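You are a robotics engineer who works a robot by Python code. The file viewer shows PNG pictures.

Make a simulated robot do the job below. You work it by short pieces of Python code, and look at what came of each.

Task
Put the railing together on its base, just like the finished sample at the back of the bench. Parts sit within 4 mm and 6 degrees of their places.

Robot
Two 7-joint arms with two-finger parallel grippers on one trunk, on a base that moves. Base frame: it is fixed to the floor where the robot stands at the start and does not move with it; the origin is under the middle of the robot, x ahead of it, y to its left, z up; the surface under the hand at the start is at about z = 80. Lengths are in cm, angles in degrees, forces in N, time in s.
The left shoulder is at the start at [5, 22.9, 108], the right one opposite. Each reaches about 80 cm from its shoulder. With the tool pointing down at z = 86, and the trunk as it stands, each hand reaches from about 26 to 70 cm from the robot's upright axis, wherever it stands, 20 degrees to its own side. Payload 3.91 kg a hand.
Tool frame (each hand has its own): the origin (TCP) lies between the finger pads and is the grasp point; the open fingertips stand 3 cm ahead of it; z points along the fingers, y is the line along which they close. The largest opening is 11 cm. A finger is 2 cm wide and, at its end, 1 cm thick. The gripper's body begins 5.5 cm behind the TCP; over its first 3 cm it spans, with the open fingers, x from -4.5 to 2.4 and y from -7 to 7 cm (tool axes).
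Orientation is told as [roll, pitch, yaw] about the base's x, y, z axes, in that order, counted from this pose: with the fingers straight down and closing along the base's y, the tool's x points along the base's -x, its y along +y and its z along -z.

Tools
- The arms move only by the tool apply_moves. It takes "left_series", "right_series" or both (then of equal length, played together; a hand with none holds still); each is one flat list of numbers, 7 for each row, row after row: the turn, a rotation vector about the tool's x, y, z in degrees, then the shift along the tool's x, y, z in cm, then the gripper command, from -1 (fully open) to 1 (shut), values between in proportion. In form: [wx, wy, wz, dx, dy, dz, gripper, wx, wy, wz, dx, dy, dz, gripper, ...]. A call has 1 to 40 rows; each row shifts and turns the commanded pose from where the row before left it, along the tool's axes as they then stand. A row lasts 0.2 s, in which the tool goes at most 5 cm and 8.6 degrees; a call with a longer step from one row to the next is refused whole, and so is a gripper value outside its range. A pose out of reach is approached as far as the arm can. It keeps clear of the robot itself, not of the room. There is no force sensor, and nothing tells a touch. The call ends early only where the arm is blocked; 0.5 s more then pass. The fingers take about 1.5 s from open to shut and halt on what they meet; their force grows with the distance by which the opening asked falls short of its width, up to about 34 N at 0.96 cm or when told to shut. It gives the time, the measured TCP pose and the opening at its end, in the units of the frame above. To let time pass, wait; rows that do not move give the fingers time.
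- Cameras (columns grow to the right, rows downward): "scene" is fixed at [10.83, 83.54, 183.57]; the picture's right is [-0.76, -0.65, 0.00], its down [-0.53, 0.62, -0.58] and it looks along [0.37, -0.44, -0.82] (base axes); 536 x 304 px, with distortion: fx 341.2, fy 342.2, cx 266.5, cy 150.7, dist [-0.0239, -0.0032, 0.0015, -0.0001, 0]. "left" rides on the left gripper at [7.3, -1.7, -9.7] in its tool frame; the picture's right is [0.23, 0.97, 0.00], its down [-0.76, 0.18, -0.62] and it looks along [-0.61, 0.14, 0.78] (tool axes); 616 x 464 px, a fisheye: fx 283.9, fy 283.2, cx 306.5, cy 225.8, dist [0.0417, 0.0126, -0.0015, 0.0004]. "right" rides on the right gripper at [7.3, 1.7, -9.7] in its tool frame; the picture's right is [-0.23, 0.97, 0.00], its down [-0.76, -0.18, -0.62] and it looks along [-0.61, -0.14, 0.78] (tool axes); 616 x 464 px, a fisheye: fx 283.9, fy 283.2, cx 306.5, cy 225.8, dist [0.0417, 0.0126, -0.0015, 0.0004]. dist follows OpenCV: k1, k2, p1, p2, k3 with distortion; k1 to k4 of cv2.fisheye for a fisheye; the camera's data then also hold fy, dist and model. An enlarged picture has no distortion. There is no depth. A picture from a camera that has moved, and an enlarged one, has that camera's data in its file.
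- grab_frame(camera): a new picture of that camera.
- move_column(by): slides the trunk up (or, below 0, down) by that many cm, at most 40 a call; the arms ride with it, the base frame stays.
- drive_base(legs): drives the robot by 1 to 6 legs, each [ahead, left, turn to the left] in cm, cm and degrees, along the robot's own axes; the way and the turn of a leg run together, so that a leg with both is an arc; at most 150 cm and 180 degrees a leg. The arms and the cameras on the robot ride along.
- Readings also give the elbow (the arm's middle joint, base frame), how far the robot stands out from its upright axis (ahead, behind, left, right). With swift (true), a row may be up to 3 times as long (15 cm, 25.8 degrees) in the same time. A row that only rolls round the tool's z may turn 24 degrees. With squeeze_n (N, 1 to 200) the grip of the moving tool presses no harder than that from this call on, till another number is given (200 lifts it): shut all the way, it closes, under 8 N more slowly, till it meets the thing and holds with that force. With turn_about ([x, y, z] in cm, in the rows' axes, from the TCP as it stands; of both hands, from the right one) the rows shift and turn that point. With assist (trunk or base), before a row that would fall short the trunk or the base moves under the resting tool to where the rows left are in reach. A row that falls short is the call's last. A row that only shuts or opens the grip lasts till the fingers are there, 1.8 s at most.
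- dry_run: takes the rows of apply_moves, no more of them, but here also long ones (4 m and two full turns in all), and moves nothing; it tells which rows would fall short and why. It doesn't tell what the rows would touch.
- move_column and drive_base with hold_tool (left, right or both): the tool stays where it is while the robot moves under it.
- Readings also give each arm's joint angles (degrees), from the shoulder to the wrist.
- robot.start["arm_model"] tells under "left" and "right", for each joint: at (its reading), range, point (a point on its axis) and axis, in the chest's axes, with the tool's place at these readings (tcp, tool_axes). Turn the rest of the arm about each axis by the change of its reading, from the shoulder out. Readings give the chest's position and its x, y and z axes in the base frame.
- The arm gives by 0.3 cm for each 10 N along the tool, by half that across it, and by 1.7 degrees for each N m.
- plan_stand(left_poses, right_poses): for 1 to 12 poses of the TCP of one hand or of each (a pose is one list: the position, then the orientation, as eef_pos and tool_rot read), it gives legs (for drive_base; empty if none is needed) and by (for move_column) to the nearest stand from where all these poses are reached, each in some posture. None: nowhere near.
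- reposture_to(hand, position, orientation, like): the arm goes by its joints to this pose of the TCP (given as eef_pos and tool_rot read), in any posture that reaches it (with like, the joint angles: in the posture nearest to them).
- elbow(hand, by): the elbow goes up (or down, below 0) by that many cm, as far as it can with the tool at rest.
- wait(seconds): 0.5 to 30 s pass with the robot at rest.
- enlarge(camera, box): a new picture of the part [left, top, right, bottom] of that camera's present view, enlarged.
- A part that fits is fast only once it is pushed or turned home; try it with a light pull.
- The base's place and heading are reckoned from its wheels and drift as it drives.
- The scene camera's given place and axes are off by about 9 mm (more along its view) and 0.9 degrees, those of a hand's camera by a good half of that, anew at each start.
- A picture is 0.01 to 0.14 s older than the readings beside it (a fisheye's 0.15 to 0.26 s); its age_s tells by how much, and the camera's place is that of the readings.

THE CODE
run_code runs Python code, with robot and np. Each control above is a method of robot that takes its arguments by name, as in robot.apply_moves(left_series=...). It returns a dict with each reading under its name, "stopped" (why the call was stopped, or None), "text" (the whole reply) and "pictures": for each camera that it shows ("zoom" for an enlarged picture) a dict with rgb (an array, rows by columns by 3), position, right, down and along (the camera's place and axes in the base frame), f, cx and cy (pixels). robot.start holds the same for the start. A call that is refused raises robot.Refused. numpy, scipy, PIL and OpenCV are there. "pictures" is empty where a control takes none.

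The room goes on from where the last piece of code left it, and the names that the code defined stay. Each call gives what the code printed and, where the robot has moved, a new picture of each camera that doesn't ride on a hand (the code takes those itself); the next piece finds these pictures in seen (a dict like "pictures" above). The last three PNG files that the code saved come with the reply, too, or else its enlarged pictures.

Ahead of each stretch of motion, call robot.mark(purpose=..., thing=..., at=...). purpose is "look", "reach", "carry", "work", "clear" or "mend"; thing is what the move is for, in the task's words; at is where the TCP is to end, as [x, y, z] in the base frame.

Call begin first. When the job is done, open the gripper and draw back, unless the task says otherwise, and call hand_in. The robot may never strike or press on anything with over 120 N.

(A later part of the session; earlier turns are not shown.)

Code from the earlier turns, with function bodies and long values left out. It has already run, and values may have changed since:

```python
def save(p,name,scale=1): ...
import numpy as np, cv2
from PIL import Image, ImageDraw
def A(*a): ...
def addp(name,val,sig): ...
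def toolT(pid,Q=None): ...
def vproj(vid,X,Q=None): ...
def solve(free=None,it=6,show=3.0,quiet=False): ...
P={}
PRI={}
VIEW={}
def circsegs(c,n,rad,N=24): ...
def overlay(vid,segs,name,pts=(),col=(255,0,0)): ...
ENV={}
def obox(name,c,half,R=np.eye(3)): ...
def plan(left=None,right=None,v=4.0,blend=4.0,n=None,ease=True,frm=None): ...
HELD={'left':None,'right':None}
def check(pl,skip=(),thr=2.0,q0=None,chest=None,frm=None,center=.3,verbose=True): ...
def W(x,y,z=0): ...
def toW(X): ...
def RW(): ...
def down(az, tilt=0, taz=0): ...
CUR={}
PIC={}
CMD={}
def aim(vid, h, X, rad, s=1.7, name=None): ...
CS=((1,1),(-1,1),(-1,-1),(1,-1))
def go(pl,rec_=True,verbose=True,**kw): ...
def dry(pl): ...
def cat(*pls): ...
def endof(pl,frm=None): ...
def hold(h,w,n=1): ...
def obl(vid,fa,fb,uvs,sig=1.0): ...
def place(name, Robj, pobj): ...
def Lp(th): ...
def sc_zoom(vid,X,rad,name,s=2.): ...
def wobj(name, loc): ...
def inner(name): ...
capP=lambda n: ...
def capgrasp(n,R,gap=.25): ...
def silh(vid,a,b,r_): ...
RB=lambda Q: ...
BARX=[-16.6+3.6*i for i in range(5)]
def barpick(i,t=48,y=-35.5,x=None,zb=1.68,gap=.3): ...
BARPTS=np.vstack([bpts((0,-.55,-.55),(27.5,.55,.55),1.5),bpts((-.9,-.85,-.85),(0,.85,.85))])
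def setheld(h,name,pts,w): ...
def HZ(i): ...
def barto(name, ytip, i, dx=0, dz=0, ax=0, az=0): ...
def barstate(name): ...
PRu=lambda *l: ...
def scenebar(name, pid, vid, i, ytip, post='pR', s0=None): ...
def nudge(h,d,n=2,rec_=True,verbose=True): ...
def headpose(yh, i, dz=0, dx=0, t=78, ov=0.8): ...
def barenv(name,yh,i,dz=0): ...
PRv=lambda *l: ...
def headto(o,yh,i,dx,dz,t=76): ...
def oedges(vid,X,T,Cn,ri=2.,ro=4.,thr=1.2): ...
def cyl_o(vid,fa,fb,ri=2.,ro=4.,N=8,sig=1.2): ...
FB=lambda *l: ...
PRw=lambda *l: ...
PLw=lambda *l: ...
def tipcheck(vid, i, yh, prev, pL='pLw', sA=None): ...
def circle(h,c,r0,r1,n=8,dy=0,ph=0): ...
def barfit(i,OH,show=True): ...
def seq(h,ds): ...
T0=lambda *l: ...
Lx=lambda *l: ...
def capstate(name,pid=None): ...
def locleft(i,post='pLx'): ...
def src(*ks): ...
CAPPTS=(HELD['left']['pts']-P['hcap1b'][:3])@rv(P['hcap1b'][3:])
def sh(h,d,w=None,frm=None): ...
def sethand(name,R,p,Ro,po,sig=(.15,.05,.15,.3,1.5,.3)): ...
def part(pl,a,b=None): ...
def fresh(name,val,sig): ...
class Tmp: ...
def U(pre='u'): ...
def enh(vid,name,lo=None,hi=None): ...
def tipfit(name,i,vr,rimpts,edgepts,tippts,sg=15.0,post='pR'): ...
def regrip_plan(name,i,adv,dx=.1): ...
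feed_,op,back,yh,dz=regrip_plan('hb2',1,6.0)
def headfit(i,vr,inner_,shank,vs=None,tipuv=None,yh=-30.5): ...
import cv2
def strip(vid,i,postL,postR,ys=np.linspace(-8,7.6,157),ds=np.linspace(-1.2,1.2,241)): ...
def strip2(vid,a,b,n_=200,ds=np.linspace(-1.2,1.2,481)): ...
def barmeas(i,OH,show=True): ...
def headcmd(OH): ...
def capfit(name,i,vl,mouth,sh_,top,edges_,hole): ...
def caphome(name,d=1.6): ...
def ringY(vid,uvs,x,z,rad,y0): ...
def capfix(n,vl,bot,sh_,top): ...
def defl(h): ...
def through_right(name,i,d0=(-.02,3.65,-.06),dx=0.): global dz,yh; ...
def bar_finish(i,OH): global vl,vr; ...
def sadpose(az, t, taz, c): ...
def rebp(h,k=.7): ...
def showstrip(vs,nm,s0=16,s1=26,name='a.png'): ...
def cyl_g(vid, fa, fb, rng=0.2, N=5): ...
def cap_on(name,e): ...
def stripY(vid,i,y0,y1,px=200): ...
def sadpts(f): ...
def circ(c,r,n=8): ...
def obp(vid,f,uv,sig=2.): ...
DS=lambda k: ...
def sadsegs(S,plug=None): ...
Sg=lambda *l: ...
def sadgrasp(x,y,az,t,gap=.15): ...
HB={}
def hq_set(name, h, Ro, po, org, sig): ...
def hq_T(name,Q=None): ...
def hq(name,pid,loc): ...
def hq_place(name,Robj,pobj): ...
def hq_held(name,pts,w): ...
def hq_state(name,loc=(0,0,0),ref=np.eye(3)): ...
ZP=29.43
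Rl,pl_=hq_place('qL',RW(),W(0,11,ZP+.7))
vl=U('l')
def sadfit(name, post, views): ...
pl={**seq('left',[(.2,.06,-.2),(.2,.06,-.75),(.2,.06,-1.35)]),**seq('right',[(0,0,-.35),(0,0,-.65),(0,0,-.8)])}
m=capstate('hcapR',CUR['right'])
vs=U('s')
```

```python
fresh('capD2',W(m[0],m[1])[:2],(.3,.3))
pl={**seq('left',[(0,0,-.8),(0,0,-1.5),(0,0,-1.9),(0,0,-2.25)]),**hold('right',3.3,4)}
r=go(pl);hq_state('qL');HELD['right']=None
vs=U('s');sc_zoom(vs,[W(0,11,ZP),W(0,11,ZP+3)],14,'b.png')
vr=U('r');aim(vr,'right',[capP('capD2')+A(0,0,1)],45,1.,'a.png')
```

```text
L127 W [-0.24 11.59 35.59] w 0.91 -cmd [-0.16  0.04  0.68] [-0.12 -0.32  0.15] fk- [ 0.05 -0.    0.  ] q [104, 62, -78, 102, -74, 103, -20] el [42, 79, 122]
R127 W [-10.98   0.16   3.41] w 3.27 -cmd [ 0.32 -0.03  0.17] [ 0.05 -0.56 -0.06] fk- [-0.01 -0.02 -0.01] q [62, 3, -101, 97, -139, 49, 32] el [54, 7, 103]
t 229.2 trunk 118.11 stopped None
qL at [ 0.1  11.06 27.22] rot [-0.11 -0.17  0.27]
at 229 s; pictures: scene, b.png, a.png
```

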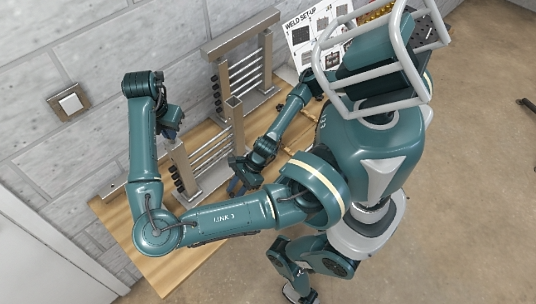

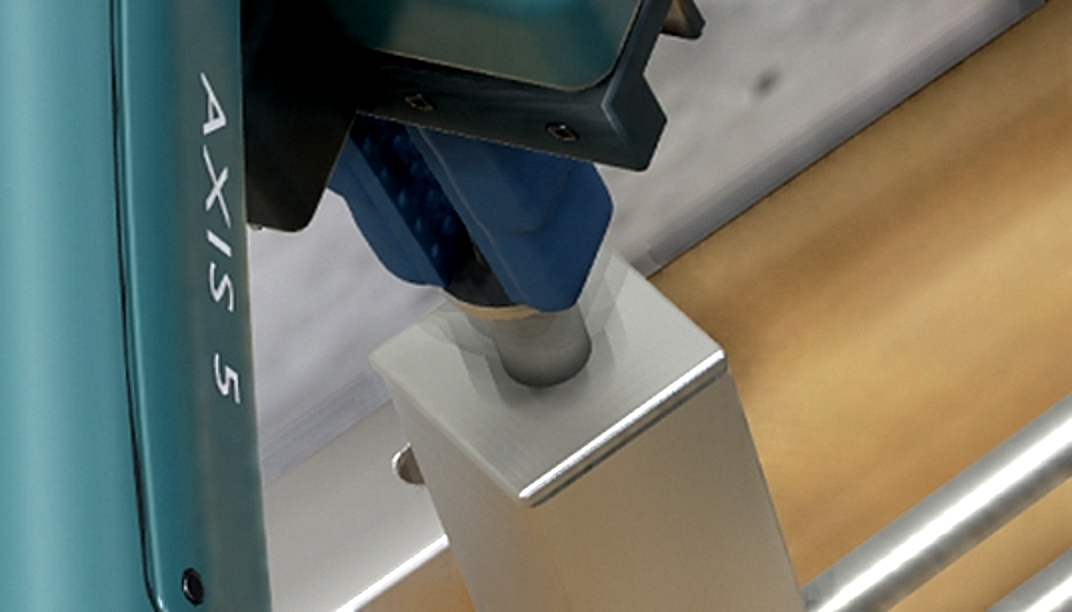

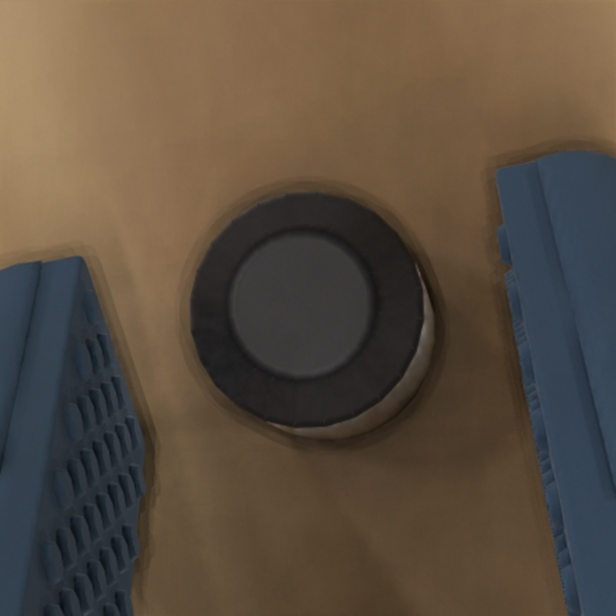

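```python
capfix('capD2',vr,None,circ((307,310),117,10),circ((302,304),74))
r=go(seq('left',[(0,0,.5),(0,0,.95)]));hq_state('qL')
vs=U('s');sc_zoom(vs,[W(0,11,ZP),W(0,11,ZP+3)],14,'b.png')
```

```text
capD2 moved [ 0.04 -0.09] [-10.63   1.9    0.  ]
L128 W [-0.21 11.59 35.95] w 0.91 -cmd [-0.13  0.03  0.09] [0.   0.   0.17] fk- [ 0.01 -0.03  0.  ] q [105, 62, -78, 101, -74, 103, -20] el [42, 78, 123]
R128 W [-11.     0.22   3.33] w 3.27 -cmd [0.31 0.03 0.08] [ 0.01 -0.41 -0.02] fk- [-0.06 -0.03 -0.02] q [62, 2, -101, 97, -139, 49, 32] el [54, 7, 103]
t 230.3 trunk 118.06 stopped None
qL at [ 0.08 11.07 27.57] rot [-0.01  0.17  0.29]
at 230 s; pictures: scene, b.png
```

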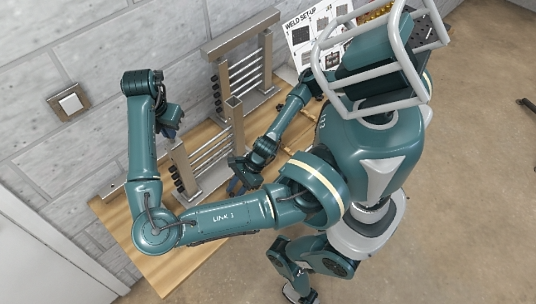

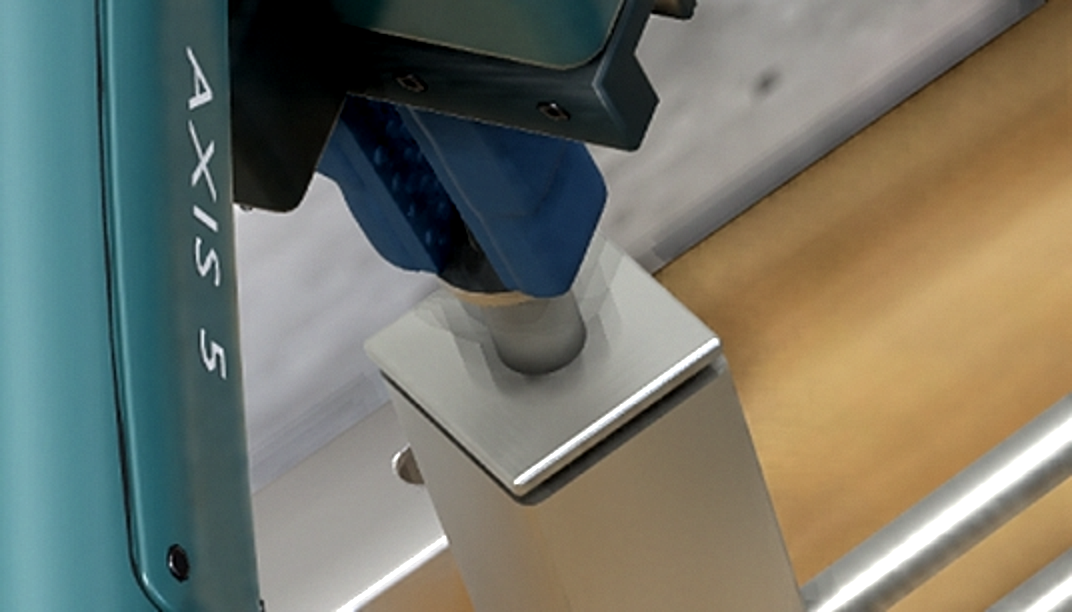

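```python
vsA=[k for k in VIEW if k.startswith('sZ')][-2]
r=go(seq('left',[(0,0,-.5),(0,0,-1.1),(0,0,-1.6)]));hq_state('qL')
vs=U('s');sc_zoom(vs,[W(0,11,ZP),W(0,11,ZP+3)],14,'b.png')
def face(vid,x0,y0,y1,z0,z1,px=120):
    ys=np.linspace(y1,y0,int((y1-y0)*px));zs=np.linspace(z1,z0,int((z1-z0)*px));X=np.array([[W(x0,y,z) for y in ys[[0,-1]]] for z in zs]);X=np.linspace(X[:,0],X[:,1],len(ys),axis=1)
    uv=vproj(vid,X.reshape(-1,3)).reshape(len(zs),len(ys),2);s=VIEW[vid]['s'];uv=(uv+.5)/s-.5
    im=cv2.remap(VIEW[vid]['pic']['rgb'].astype(np.float32),uv[...,0].astype(np.float32),uv[...,1].astype(np.float32),cv2.INTER_CUBIC)
    return np.clip((im-40)*1.5,0,255).astype(np.uint8)
vS=U('s');aim(vS,'scene',[W(17.1,-20.3,29),W(17.1,-20.3,31)],12,2.)
Image.fromarray(np.vstack([face(vsA,-2,8,14,28.4,30.4),face(vs,-2,8,14,28.4,30.4),face(vS,15.1,-23.3,-17.3,28.4,30.4)])).save('a.png')
```

```text
L129 W [-0.24 11.6  35.6 ] w 0.91 -cmd [-0.16  0.05  1.33] [-0.28 -0.63  0.17] fk- [ 0.13  0.01 -0.04] q [104, 62, -78, 102, -74, 102, -20] el [42, 79, 122]
R129 W [-11.04   0.18   3.37] w 3.27 -cmd [ 0.27 -0.01  0.13] [ 0.08 -0.55 -0.04] fk- [0.06 0.02 0.  ] q [62, 2, -101, 97, -139, 49, 32] el [54, 7, 103]
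t 231.1 trunk 118.13 stopped None
qL at [ 0.14 11.04 27.23] rot [-0.24 -0.48  0.29]
at 231 s; pictures: scene, b.png, a.png
```

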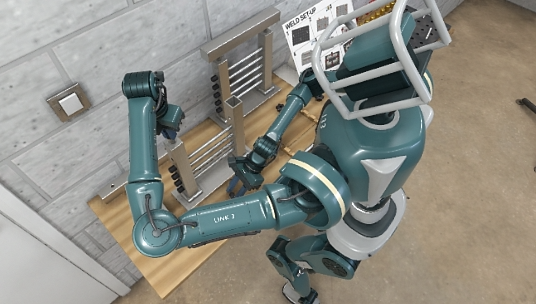

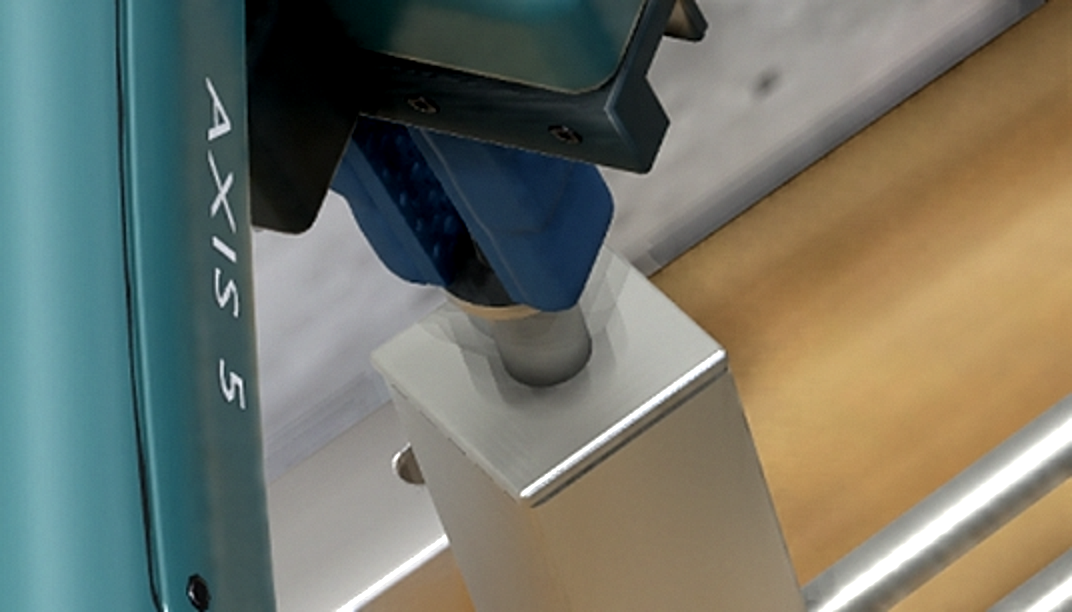

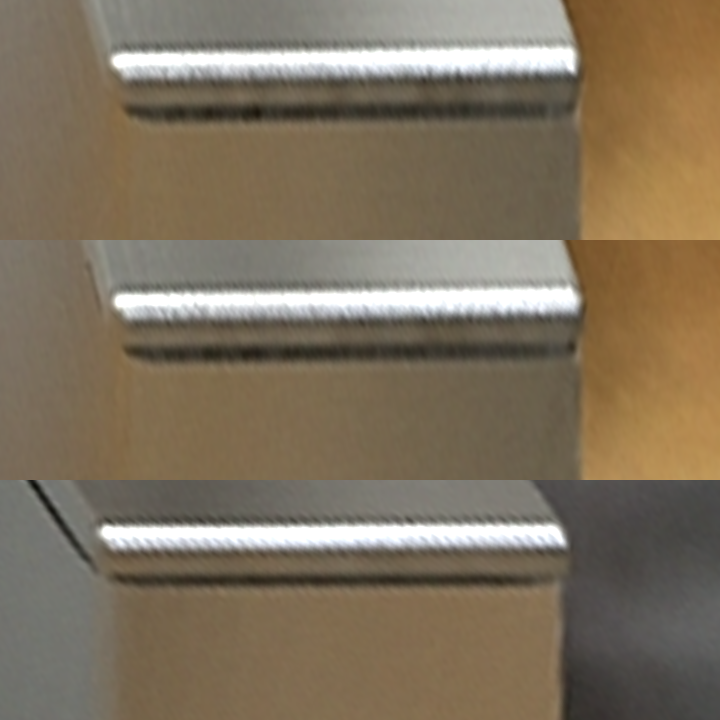

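```python
HELD['left']=None
def sadenv(n,y): obox(n,W(0,y,29.55),(2,2,.2),RW());obox(n+'d',W(0,y,31.05),(1.2,1.2,1.35),RW());obox(n+'p',W(0,y,33.15),(.55,.55,.75),RW())
sadenv('sadA',11.03);obox('capD2',capP('capD2')+A(0,0,1),(.8,.8,1),RW())
Rc=RW()@down(270,0,90);pc=capgrasp('capD2',Rc,gap=.45)
Rb,pb=barpick(0,50,-33.5)
rel={'left':[sh('left',(0,0,.9)),sh('left',(0,0,1.35),2.6),sh('left',(0,0,1.35),3.1)],'right':[sh('right',(0,-.3,1.)),sh('right',(0,-1,3.)),sh('right',(0,-2.5,5.))]}
f=endof(rel)
pl=plan(left=[sh('left',(0,0,3.5),frm=f),(RW()@down(-75,5,-75),W(-9,7,37),3.1),(Rc,pc+A(0,0,22),3.1),(Rc,pc+A(0,0,4.5),3.1)],
        right=[(RW()@down(86,44,86),W(-13,-18,9),2.8),(Rb,pb+A(0,0,5.),2.6),(Rb,pb+A(0,0,3.3),2.6)],frm=f)
pl=cat(rel,pl);print(len(pl['left']));check(pl,thr=3);dry(pl)
```

```text
16
rows 16 ikerr {'left': 0.0, 'right': 0.0} self 16.1 ('finger', 'cam', 2)
  near: ['l sadAd-finger -0.4@0', 'l sadAp-finger -0.3@0', 'r capD2-finger 0.4@0', 'r table-finger 1.3@0', 'r bar0-finger 1.4@15', 'l sadA-finger 2.3@0', 'l postL-finger 2.7@0']
  left q end [83.0, 56.0, -106.0, 129.0, -108.0, 75.0, -19.0] margin [55.0, 79.0, 41.0, 11.0, 56.0, 10.0, 150.0] elbow [45.0, 77.0, 115.0]
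  right q end [56.0, 81.0, -105.0, 134.0, -81.0, 20.0, -62.0] margin [104.0, 26.0, 39.0, 6.0, 25.0, 61.0, 110.0] elbow [32.0, -24.0, 114.0]
dry: every row is in reach
at 231 s; pictures: scene
```

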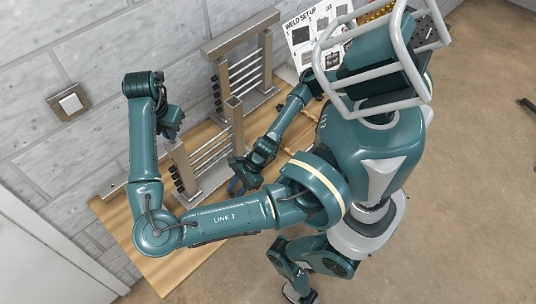

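```python
robot.mark(purpose='clear',thing='left saddle and fifth cap',at=list(pl['left'][5][1]))
go(part(pl,0,3),rec_=False)
robot.mark(purpose='reach',thing='fifth bar and fifth cap',at=list(pb))
r=go(part(pl,3))
vl=U('l');aim(vl,'left',[capP('capD2'),capP('capD2')+A(0,0,2)],45,1.5)
c=capP('capD2');up=A(0,0,1.)
overlay(vl,circsegs(c,up,.951)+circsegs(c+up*1.752,up,.951)+circsegs(c+up*2.049,up,.583),'a.png')
vr=U('r');aim(vr,'right',[W(BARX[0],-20.6,1.68),W(BARX[0],-33,1.68)],25,1.5)
overlay(vr,silh(vr,W(BARX[0],-48.4,1.68),W(BARX[0],-20.7,1.68),.59)+circsegs(W(BARX[0],-20.75,1.68),RW()[:,1],.44),'b.png')
```

```text
L130 W [-10.58   1.8    8.04] w 3.11 -cmd [ 0.05 -0.1   0.09] [-0.02 -0.02 -0.03] fk- [ 0.04 -0.01 -0.01] q [76, 57, -99, 129, -109, 79, -20] el [44, 78, 113]
R130 W [-16.24 -35.13   6.38] w 2.61 -cmd [ 0.35 -0.13  0.12] [-0.15 -0.21 -0.1 ] fk- [-0.01 -0.03  0.01] q [76, 80, -125, 134, -77, 17, -64] el [34, -24, 115]
t 235.5 trunk 118.16 stopped None
at 236 s; pictures: scene, a.png, b.png
```

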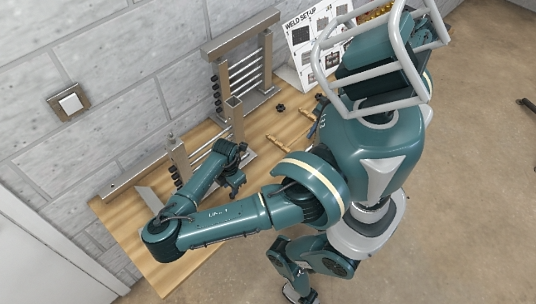

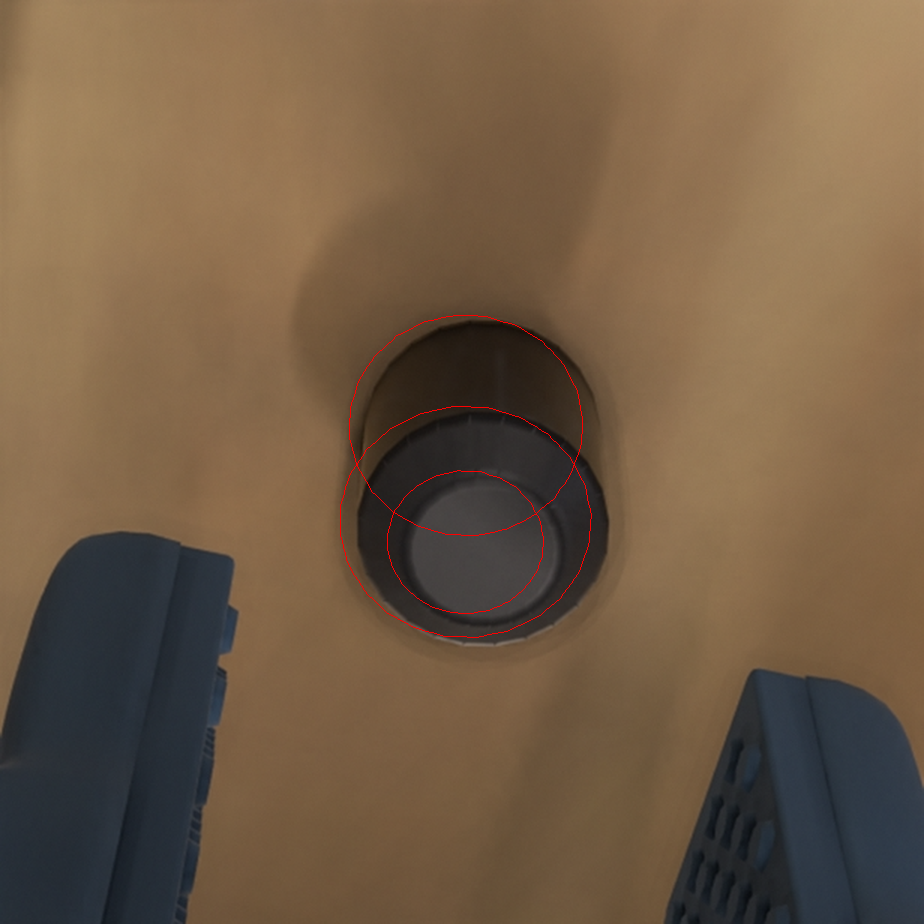

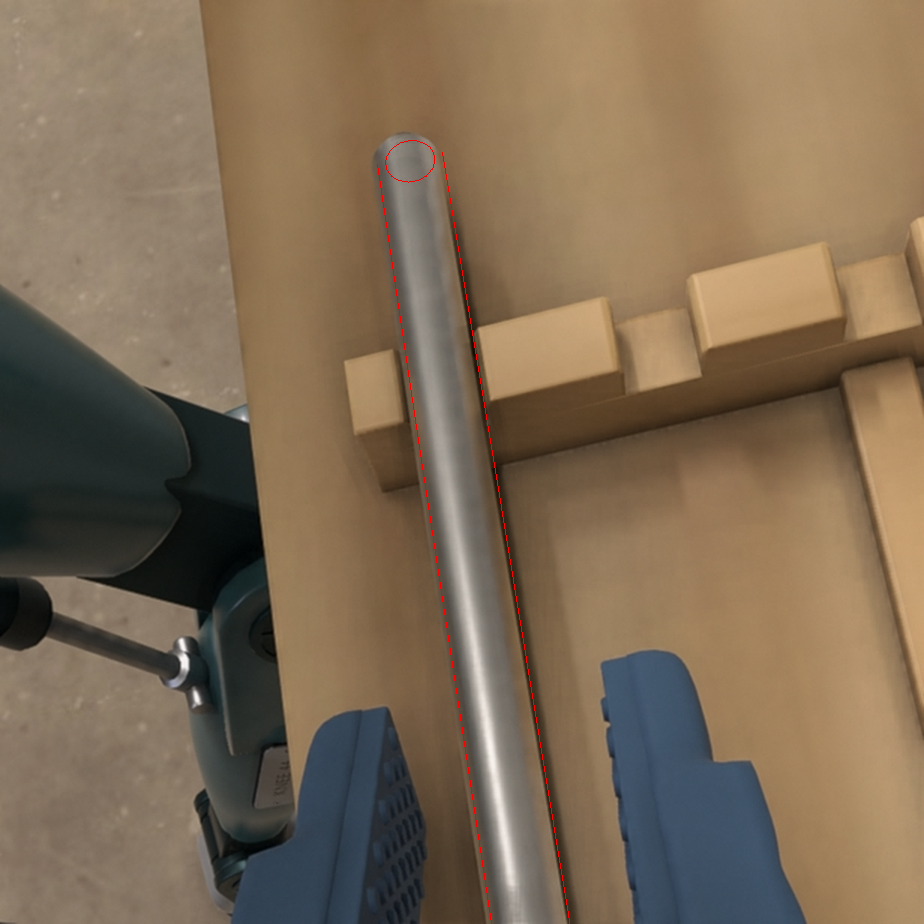

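```python
rebp('right',.9)
P['capD2']=P['capD2']+(RW()@A(-.12,.06,0))[:2];pc=capgrasp('capD2',Rc,gap=.45)-RW()@A(.05,0,0)
pl=plan(left=[(Rc,pc,3.1)],right=[(Rb,pb+RW()@A(-.06,0,1.5),2.6),(Rb,pb+RW()@A(-.06,0,0),2.6)],n=4,blend=1)
r=go(pl,rec_=False)
r=go({h:[(CMD[h][0],CMD[h][1],0.)] for h in CMD})
Rl,pl_=toolT(CUR['left']);sethand('hcap5',Rl,pl_,RW()@down(270),capP('capD2'));P['hcap5'][1]=0;PRI['hcap5'][0][1]=0
Rr,pr_=toolT(CUR['right']);sethand('hb5',Rr,pr_,RW()@down(90),W(BARX[0],-48.3,1.68),(.2,.02,.2,.01,1.5,.3));P['hb5'][1]=0;P['hb5'][5]=0;PRI['hb5'][0][:]=P['hb5']
print(np.round(P['hcap5'],2),np.round(P['hb5'],2),np.round(P['hb4'],2))
setheld('left','hcap5',CAPPTS,1.75);setheld('right','hb5',BARPTS,1.12)
for k in('bar0','head0','capD2'): ENV.pop(k,None)
Rt,pt=barto('hb5',-13.5,4,dx=0,dz=0)
Rl,pl_=place('hcap5',Lp(90),W(.1,15.6,HZ(4)-.1))
pl=plan(left=[sh('left',(0,0,5)),(RW()@down(270,-15,90),W(-12,17,17),0),(RW()@down(270,-55,90),W(-6,24,22),0),(Rl,pl_+RW()@A(0,3,0),0),(Rl,pl_,0)],
        right=[sh('right',(0,0,4.5)),(Rt,pt+RW()@A(-.5,-4,0),0),(Rt,pt,0)])
print(len(pl['left']));check(pl,thr=3.);dry(pl)
```

```text
L131 W [-10.83   1.94   3.39] w 1.8 -cmd [-0.03 -0.02 -0.06] [ 0.03  0.02 -0.02] fk- [0.02 0.02 0.01] q [71, 56, -102, 126, -115, 75, -20] el [45, 77, 111]
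R131 W [-16.64 -34.91   2.9 ] w 1.15 -cmd [ 0.03  0.1  -0.06] [-0.17 -0.4  -0.06] fk- [-0.01  0.   -0.01] q [69, 76, -124, 130, -77, 13, -68] el [35, -23, 113]
t 238.1 trunk 117.7 stopped None
[-0.02  0.    3.39  0.02  0.03 -0.02] [ -9.56   0.    -9.45   0.41 -49.86   0.  ] [ -9.5   -0.01  -9.23   0.02 -49.85  -0.03]
19
rows 19 ikerr {'left': 0.0, 'right': 0.0} self 18.6 ('cam', 'held', 0)
  near: ['r strip1-held 0.0@0', 'r strip2-held 0.3@0', 'r postR-held 0.8@18', 'r table-finger 1.0@0', 'l table-held 1.5@0', 'r table-held 1.5@0', 'l table-finger 1.8@0', 'l capD-held 2.0@18', 'l capD-finger 2.1@18', 'l barD-held 2.5@18', 'r barDh-held 2.6@18', 'l postL-held 2.7@18']
  left q end [64.0, 67.0, -80.0, 62.0, -5.0, 100.0, -107.0] margin [89.0, 55.0, 47.0, 13.0, 51.0, 11.0, 65.0] elbow [39.0, 80.0, 112.0]
  right q end [80.0, 60.0, -80.0, 118.0, -66.0, 51.0, -37.0] margin [90.0, 65.0, 27.0, 7.0, 84.0, 63.0, 104.0] elbow [44.0, -19.0, 115.0]
dry: every row is in reach
at 238 s; pictures: scene
```

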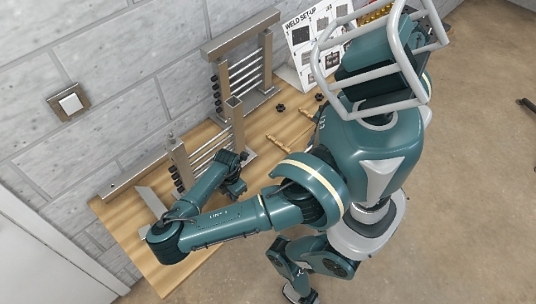

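```python
P['hb5'][3]=0;PRI['hb5'][0][:]=P['hb5']
Rt,pt=barto('hb5',-13.55,4,dx=0,dz=0)
pl=plan(left=[sh('left',(0,0,5)),(RW()@down(270,-15,90),W(-12,17,17),0),(RW()@down(270,-55,90),W(-6,24,22),0),(Rl,pl_+RW()@A(0,3,0),0),(Rl,pl_,0)],
        right=[sh('right',(0,0,4.5)),(Rt,pt+RW()@A(-.5,-4,0),0),(Rt,pt,0)])
robot.mark(purpose='carry',thing='fifth bar to its hole, fifth cap',at=list(pt))
r=go(pl)
barstate('hb5')
vr=U('r');aim(vr,'right',[W(0,-13,HZ(4)),W(0,-15.5,HZ(4))],38,1.5);enh(vr,'c.png',55,135)
```

```text
L132 W [-0.14 19.03 23.48] w 1.8 -cmd [-0.24  0.05  0.11] [-0.03 -0.38  0.1 ] fk- [-0.05 -0.03 -0.  ] q [71, 67, -90, 62, -2, 99, -110] el [39, 80, 114]
R132 W [ -0.3  -27.97  24.6 ] w 1.15 -cmd [-0.3  -0.   -0.06] [-0.01 -0.13 -0.14] fk- [-0.04  0.03 -0.03] q [98, 61, -101, 119, -58, 42, -43] el [44, -19, 120]
t 242.3 trunk 118.1 stopped None
tip [ -0.265 -13.575  23.378] head [ -0.334 -41.355  23.379]
at 242 s; pictures: scene, c.png
```

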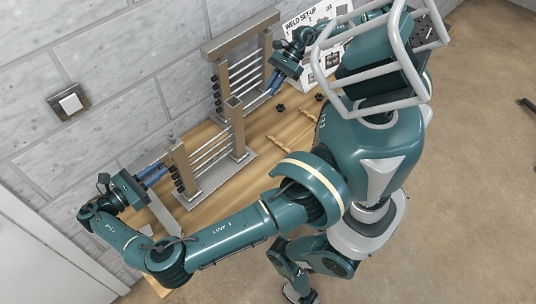

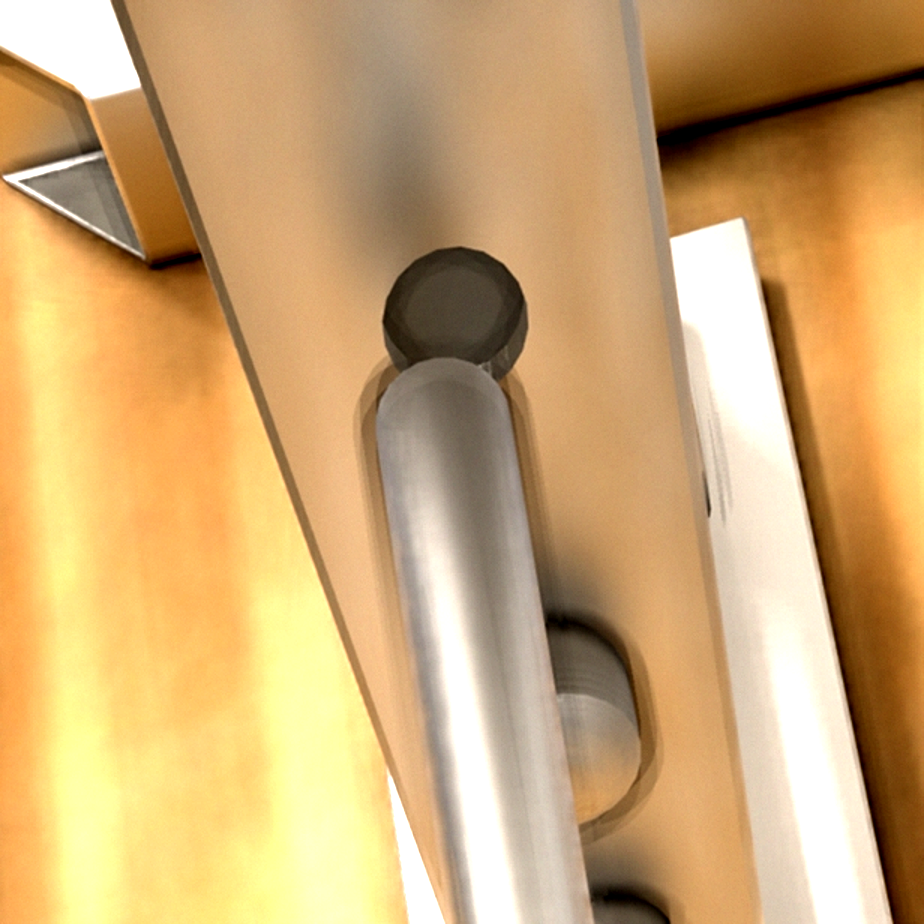

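```python
nm,e=tipfit('hb5',4,vr,[(383,322),(391,286),(418,257),(457,246),(496,258),(521,285),(528,318),(521,352),(502,377),(392,357)],[(376,430),(391,530),(407,630),(424,750),(447,900),(508,410),(531,540),(550,650),(570,780),(590,900)],[(393,381),(417,363),(449,357),(480,369)])
```

```text
tip [ -0.24 -13.65  23.35] hole [  0.03 -12.97  23.47] tip-hole [-0.27 -0.68 -0.12] diag -0.292 dir deg [0.09 0.  ] inhand [ -9.54   0.02  -9.49   0.   -49.83  -0.06] pose [ 0.02 -0.05 -0.07] post [ -0.01 -10.96   1.47   0.02   0.07   0.45]
hl 0.174 hl 0.173 hl 0.168 hl 0.155 hl 0.131 [ 0.819 -0.001  0.573]
at 242 s; pictures: a.png, b.png
```

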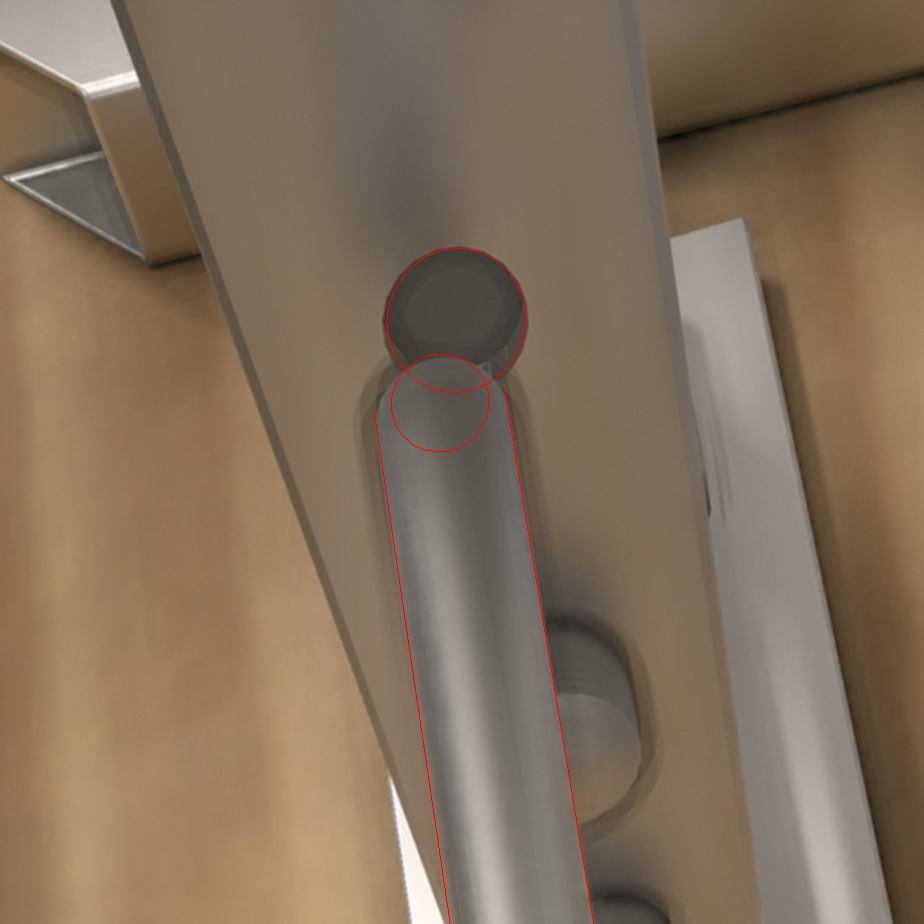

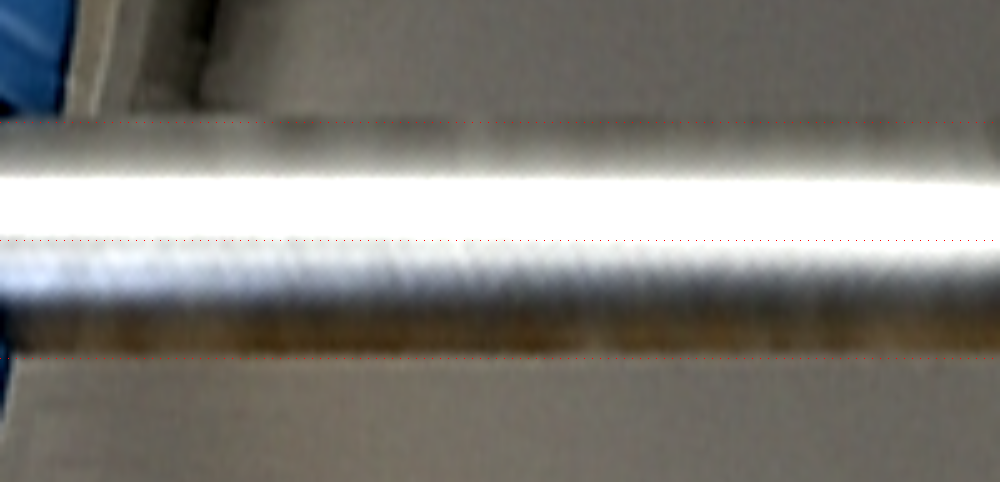

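```python
P['hb5']=P[nm].copy()
robot.mark(purpose='work',thing='fifth bar through the right post',at=list(CMD['right'][1]+RW()@A(.25,11,.12)))
r=nudge('right',(.25,.3,.13))
vr=U('r');aim(vr,'right',[W(0,-13,HZ(4)),W(0,-15.5,HZ(4))],38,1.5);enh(vr,'c.png',55,135)
```

```text
L133 W [-0.15 19.03 23.45] w 1.8 -cmd [-0.24  0.05  0.09] [ 0.02 -0.37  0.07] fk- [-0.05 -0.03 -0.03] q [71, 67, -90, 62, -2, 99, -110] el [39, 80, 114]
R133 W [ -0.03 -27.53  24.75] w 1.15 -cmd [-0.27  0.14 -0.04] [ 0.02 -0.21 -0.13] fk- [ 0.01 -0.04  0.01] q [98, 60, -101, 118, -58, 42, -43] el [44, -19, 120]
t 243.1 trunk 118.05 stopped None
at 243 s; pictures: scene, c.png
```

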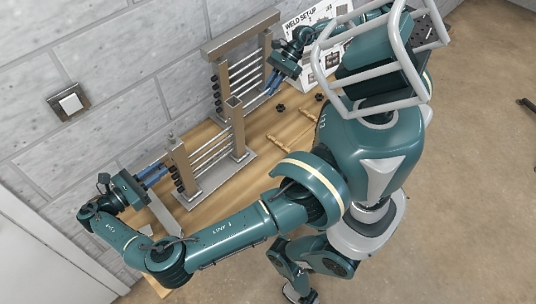

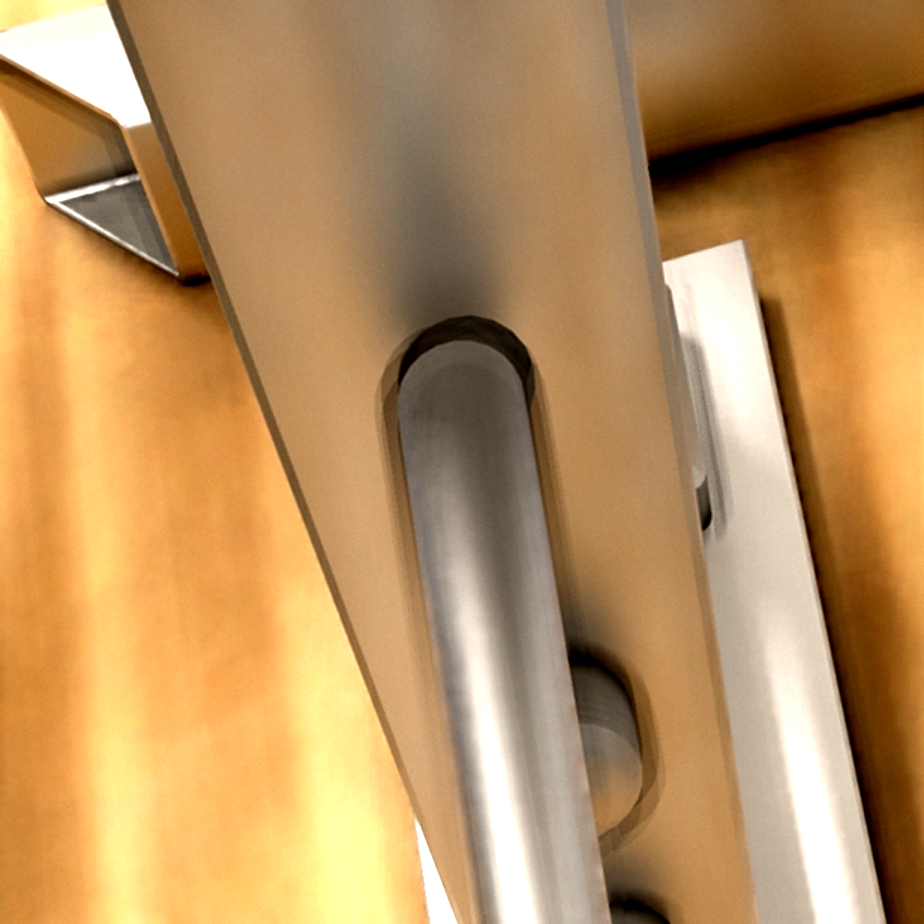

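```python
nm,e=tipfit('hb5',4,vr,[(398,385),(405,354),(431,326),(468,315),(505,326),(527,350),(535,380),(531,405)],[(398,420),(412,530),(427,630),(444,750),(467,900),(526,400),(549,540),(567,650),(586,780),(606,900)],[(414,363),(438,345),(470,339),(500,351)])
if abs(e[0]+.03)<.09 and abs(e@A(.85,0,.53))<.08:
    P['hb5']=P[nm].copy();r=go(seq('right',[(.02,.35,0),(.02,.8,0)]));barstate('hb5')
    vr=U('r');aim(vr,'right',[W(0,-13,HZ(4)),W(0,-15.5,HZ(4))],38,1.5);enh(vr,'a.png',55,135)
```

```text
tip [ -0.01 -13.22  23.64] hole [  0.08 -12.99  23.45] tip-hole [-0.09 -0.22  0.2 ] diag 0.031 dir deg [0.07 0.06] inhand [ -9.54   0.02  -9.57   0.   -49.83  -0.06] pose [-0.01 -0.   -0.01] post [  0.02 -10.97   1.45   0.05   0.09   0.57]
hl 0.165 hl 0.163 hl 0.158 hl 0.145 hl 0.125 [ 0.817 -0.002  0.577]
L134 W [-0.14 19.02 23.49] w 1.8 -cmd [-0.24  0.04  0.12] [ 0.03 -0.4   0.1 ] fk- [-0.05 -0.01  0.  ] q [71, 67, -90, 62, -2, 99, -110] el [39, 80, 114]
R134 W [ -0.04 -26.85  24.72] w 1.15 -cmd [-0.31  0.02 -0.07] [-0.44 -0.08 -0.11] fk- [-0.03  0.02 -0.04] q [98, 58, -101, 118, -59, 42, -41] el [45, -19, 120]
t 243.8 trunk 118.11 stopped None
tip [ -0.019 -12.543  23.506] head [ -0.043 -40.322  23.698]
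at 244 s; pictures: scene, b.png, a.png
```

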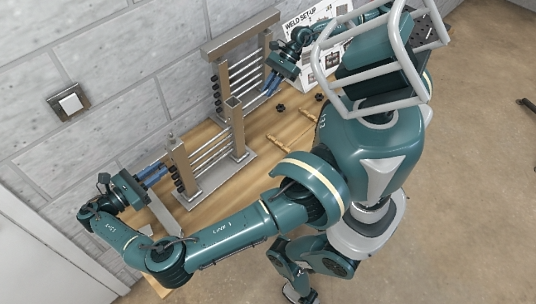

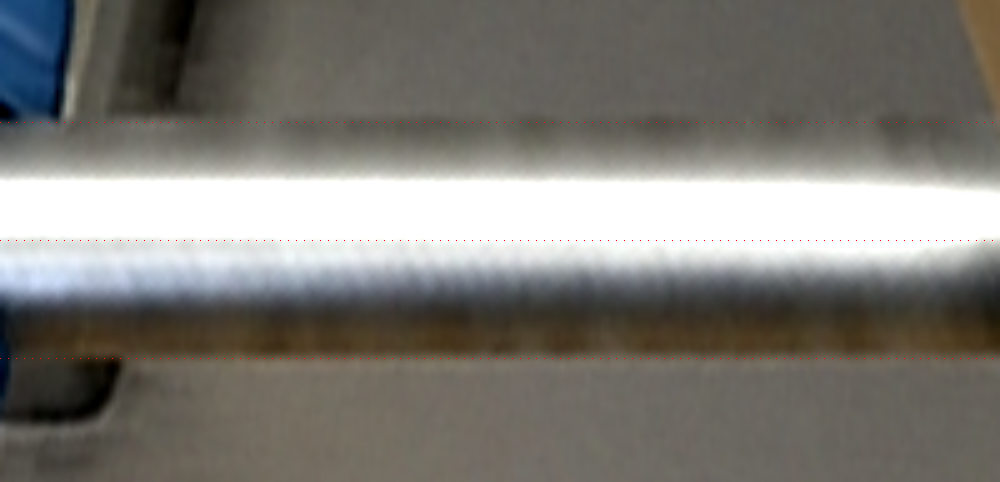

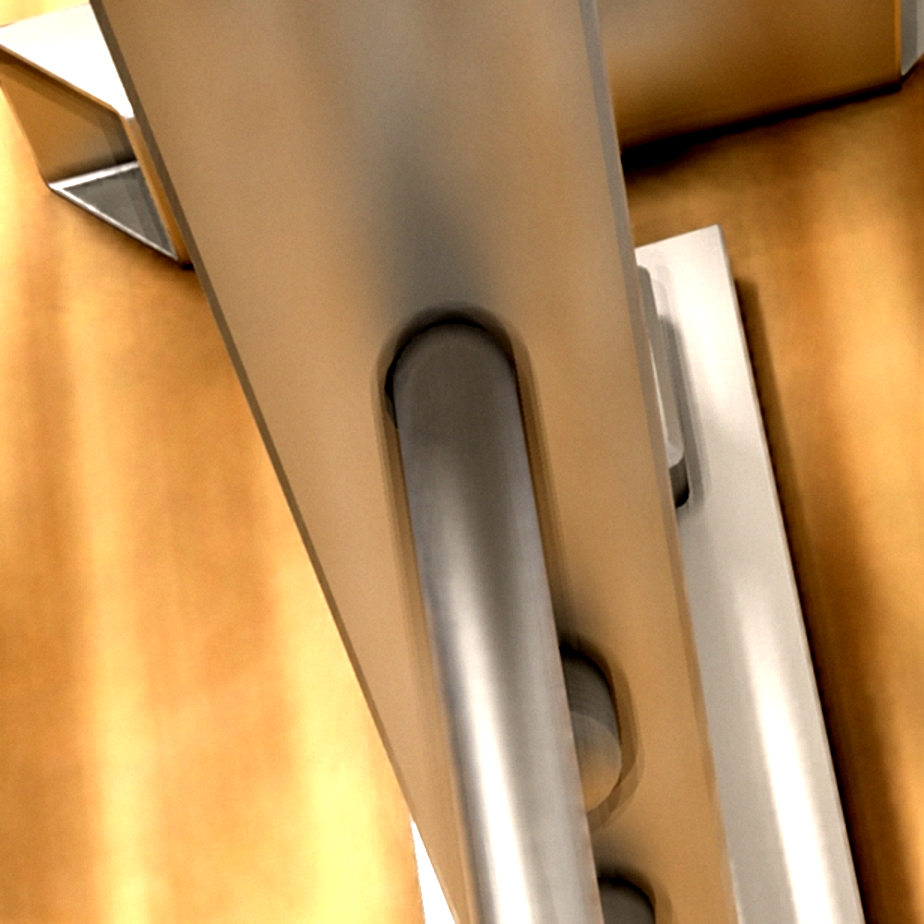

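```python
rebp('right',.85)
through_right('hb5',4,d0=(-.02,3.85,-.14),dx=0.)
```

```text
L135 W [-0.15 19.04 23.48] w 1.8 -cmd [-0.25  0.07  0.11] [ 0.01 -0.37  0.1 ] fk- [-0.04 -0.04 -0.  ] q [71, 67, -90, 62, -2, 99, -110] el [39, 80, 114]
R135 W [ -0.01 -22.96  24.5 ] w 1.15 -cmd [ 0.    0.04 -0.09] [ 0.01 -0.16  0.06] fk- [ 0.02  0.   -0.03] q [98, 52, -102, 117, -62, 38, -35] el [48, -17, 121]
t 244.9 trunk 118.1 stopped None
tip [-0.032 -8.638 23.397] head [  0.023 -36.418  23.368]
L136 W [-0.15 19.05 23.45] w 1.8 -cmd [-0.24  0.08  0.08] [-0.   -0.37  0.1 ] fk- [-0.05 -0.05 -0.01] q [71, 67, -90, 62, -2, 99, -110] el [39, 80, 114]
R136 W [  0.04 -16.57  24.43] w 1.15 -cmd [ 0.06  0.17 -0.16] [-0.09 -0.18 -0.12] fk- [-0.01  0.   -0.  ] q [99, 40, -104, 113, -68, 32, -24] el [52, -12, 122]
t 245.9 trunk 118.06 stopped None
tip [ 0.059 -2.256 23.304] head [  0.031 -30.036  23.325]
L137 W [-0.16 19.04 23.47] w 1.8 -cmd [-0.25  0.06  0.1 ] [ 0.01 -0.38  0.1 ] fk- [-0.04 -0.03 -0.03] q [71, 67, -90, 62, -2, 99, -110] el [39, 80, 114]
R137 W [ -0.05 -33.19  23.69] w 3.03 -cmd [-0.04  0.09  0.19] [-0.15 -0.51 -0.39] fk- [ 0.01 -0.03  0.01] q [66, 73, -80, 114, -23, 43, -89] el [37, -22, 114]
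t 248.9 trunk 118.06 stopped None
at 249 s; pictures: scene, a.png
```

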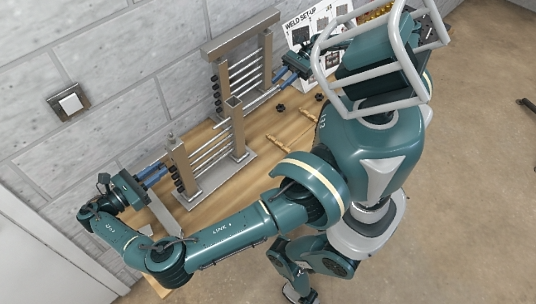

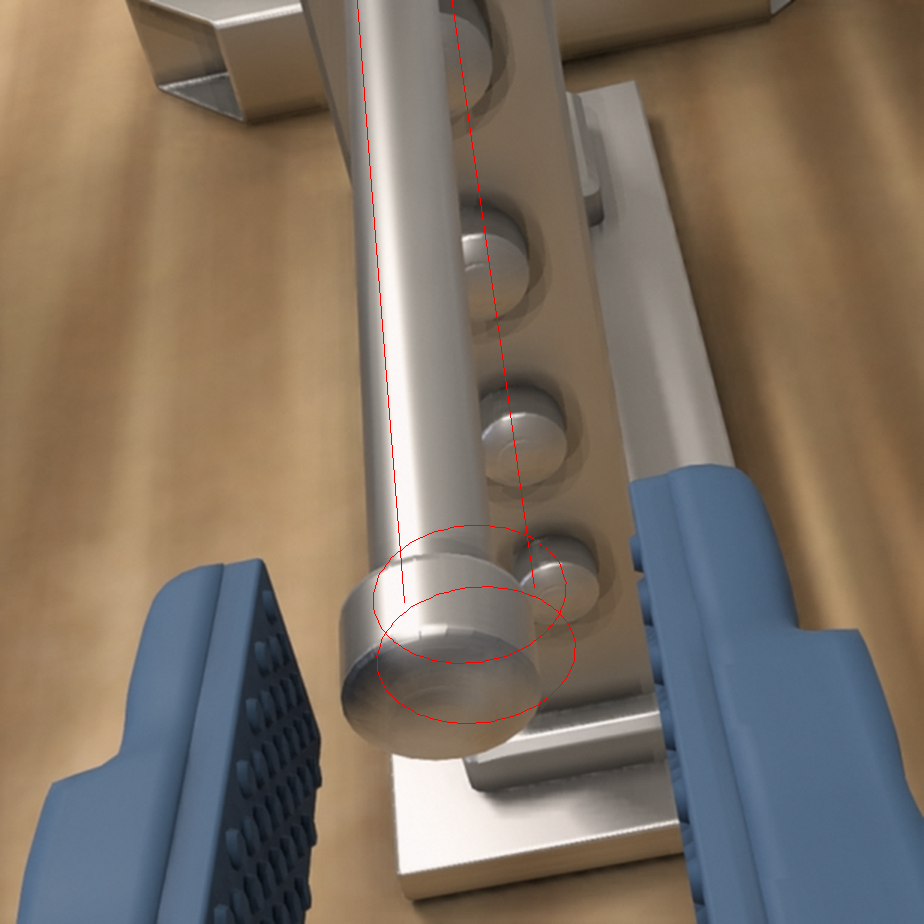

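```python
x=sh('right',(-.12,-.25,-.22),2.6);r=go({'right':[x,(x[0],x[1],0.)]})
vr=U('r');aim(vr,'right',[W(0,yh-.5,HZ(4)+dz),W(0,yh+2,HZ(4)+dz)],32,1.5,'a.png')
vs=U('s');sc_zoom(vs,[W(0,-2.2,HZ(4)),W(0,-9,HZ(4)),W(0,-9,HZ(4)+6)],6,'b.png')
```

```text
L138 W [-0.15 19.04 23.48] w 1.8 -cmd [-0.25  0.07  0.12] [ 0.01 -0.37  0.1 ] fk- [-0.04 -0.04  0.01] q [71, 67, -90, 62, -2, 99, -110] el [39, 80, 114]
R138 W [ -0.14 -33.38  23.46] w 1.71 -cmd [-0.01  0.14  0.18] [-0.15 -0.53 -0.39] fk- [-0.01 -0.01 -0.04] q [65, 73, -80, 113, -22, 43, -90] el [37, -22, 113]
t 249.6 trunk 118.11 stopped None
at 250 s; pictures: scene, a.png, b.png
```

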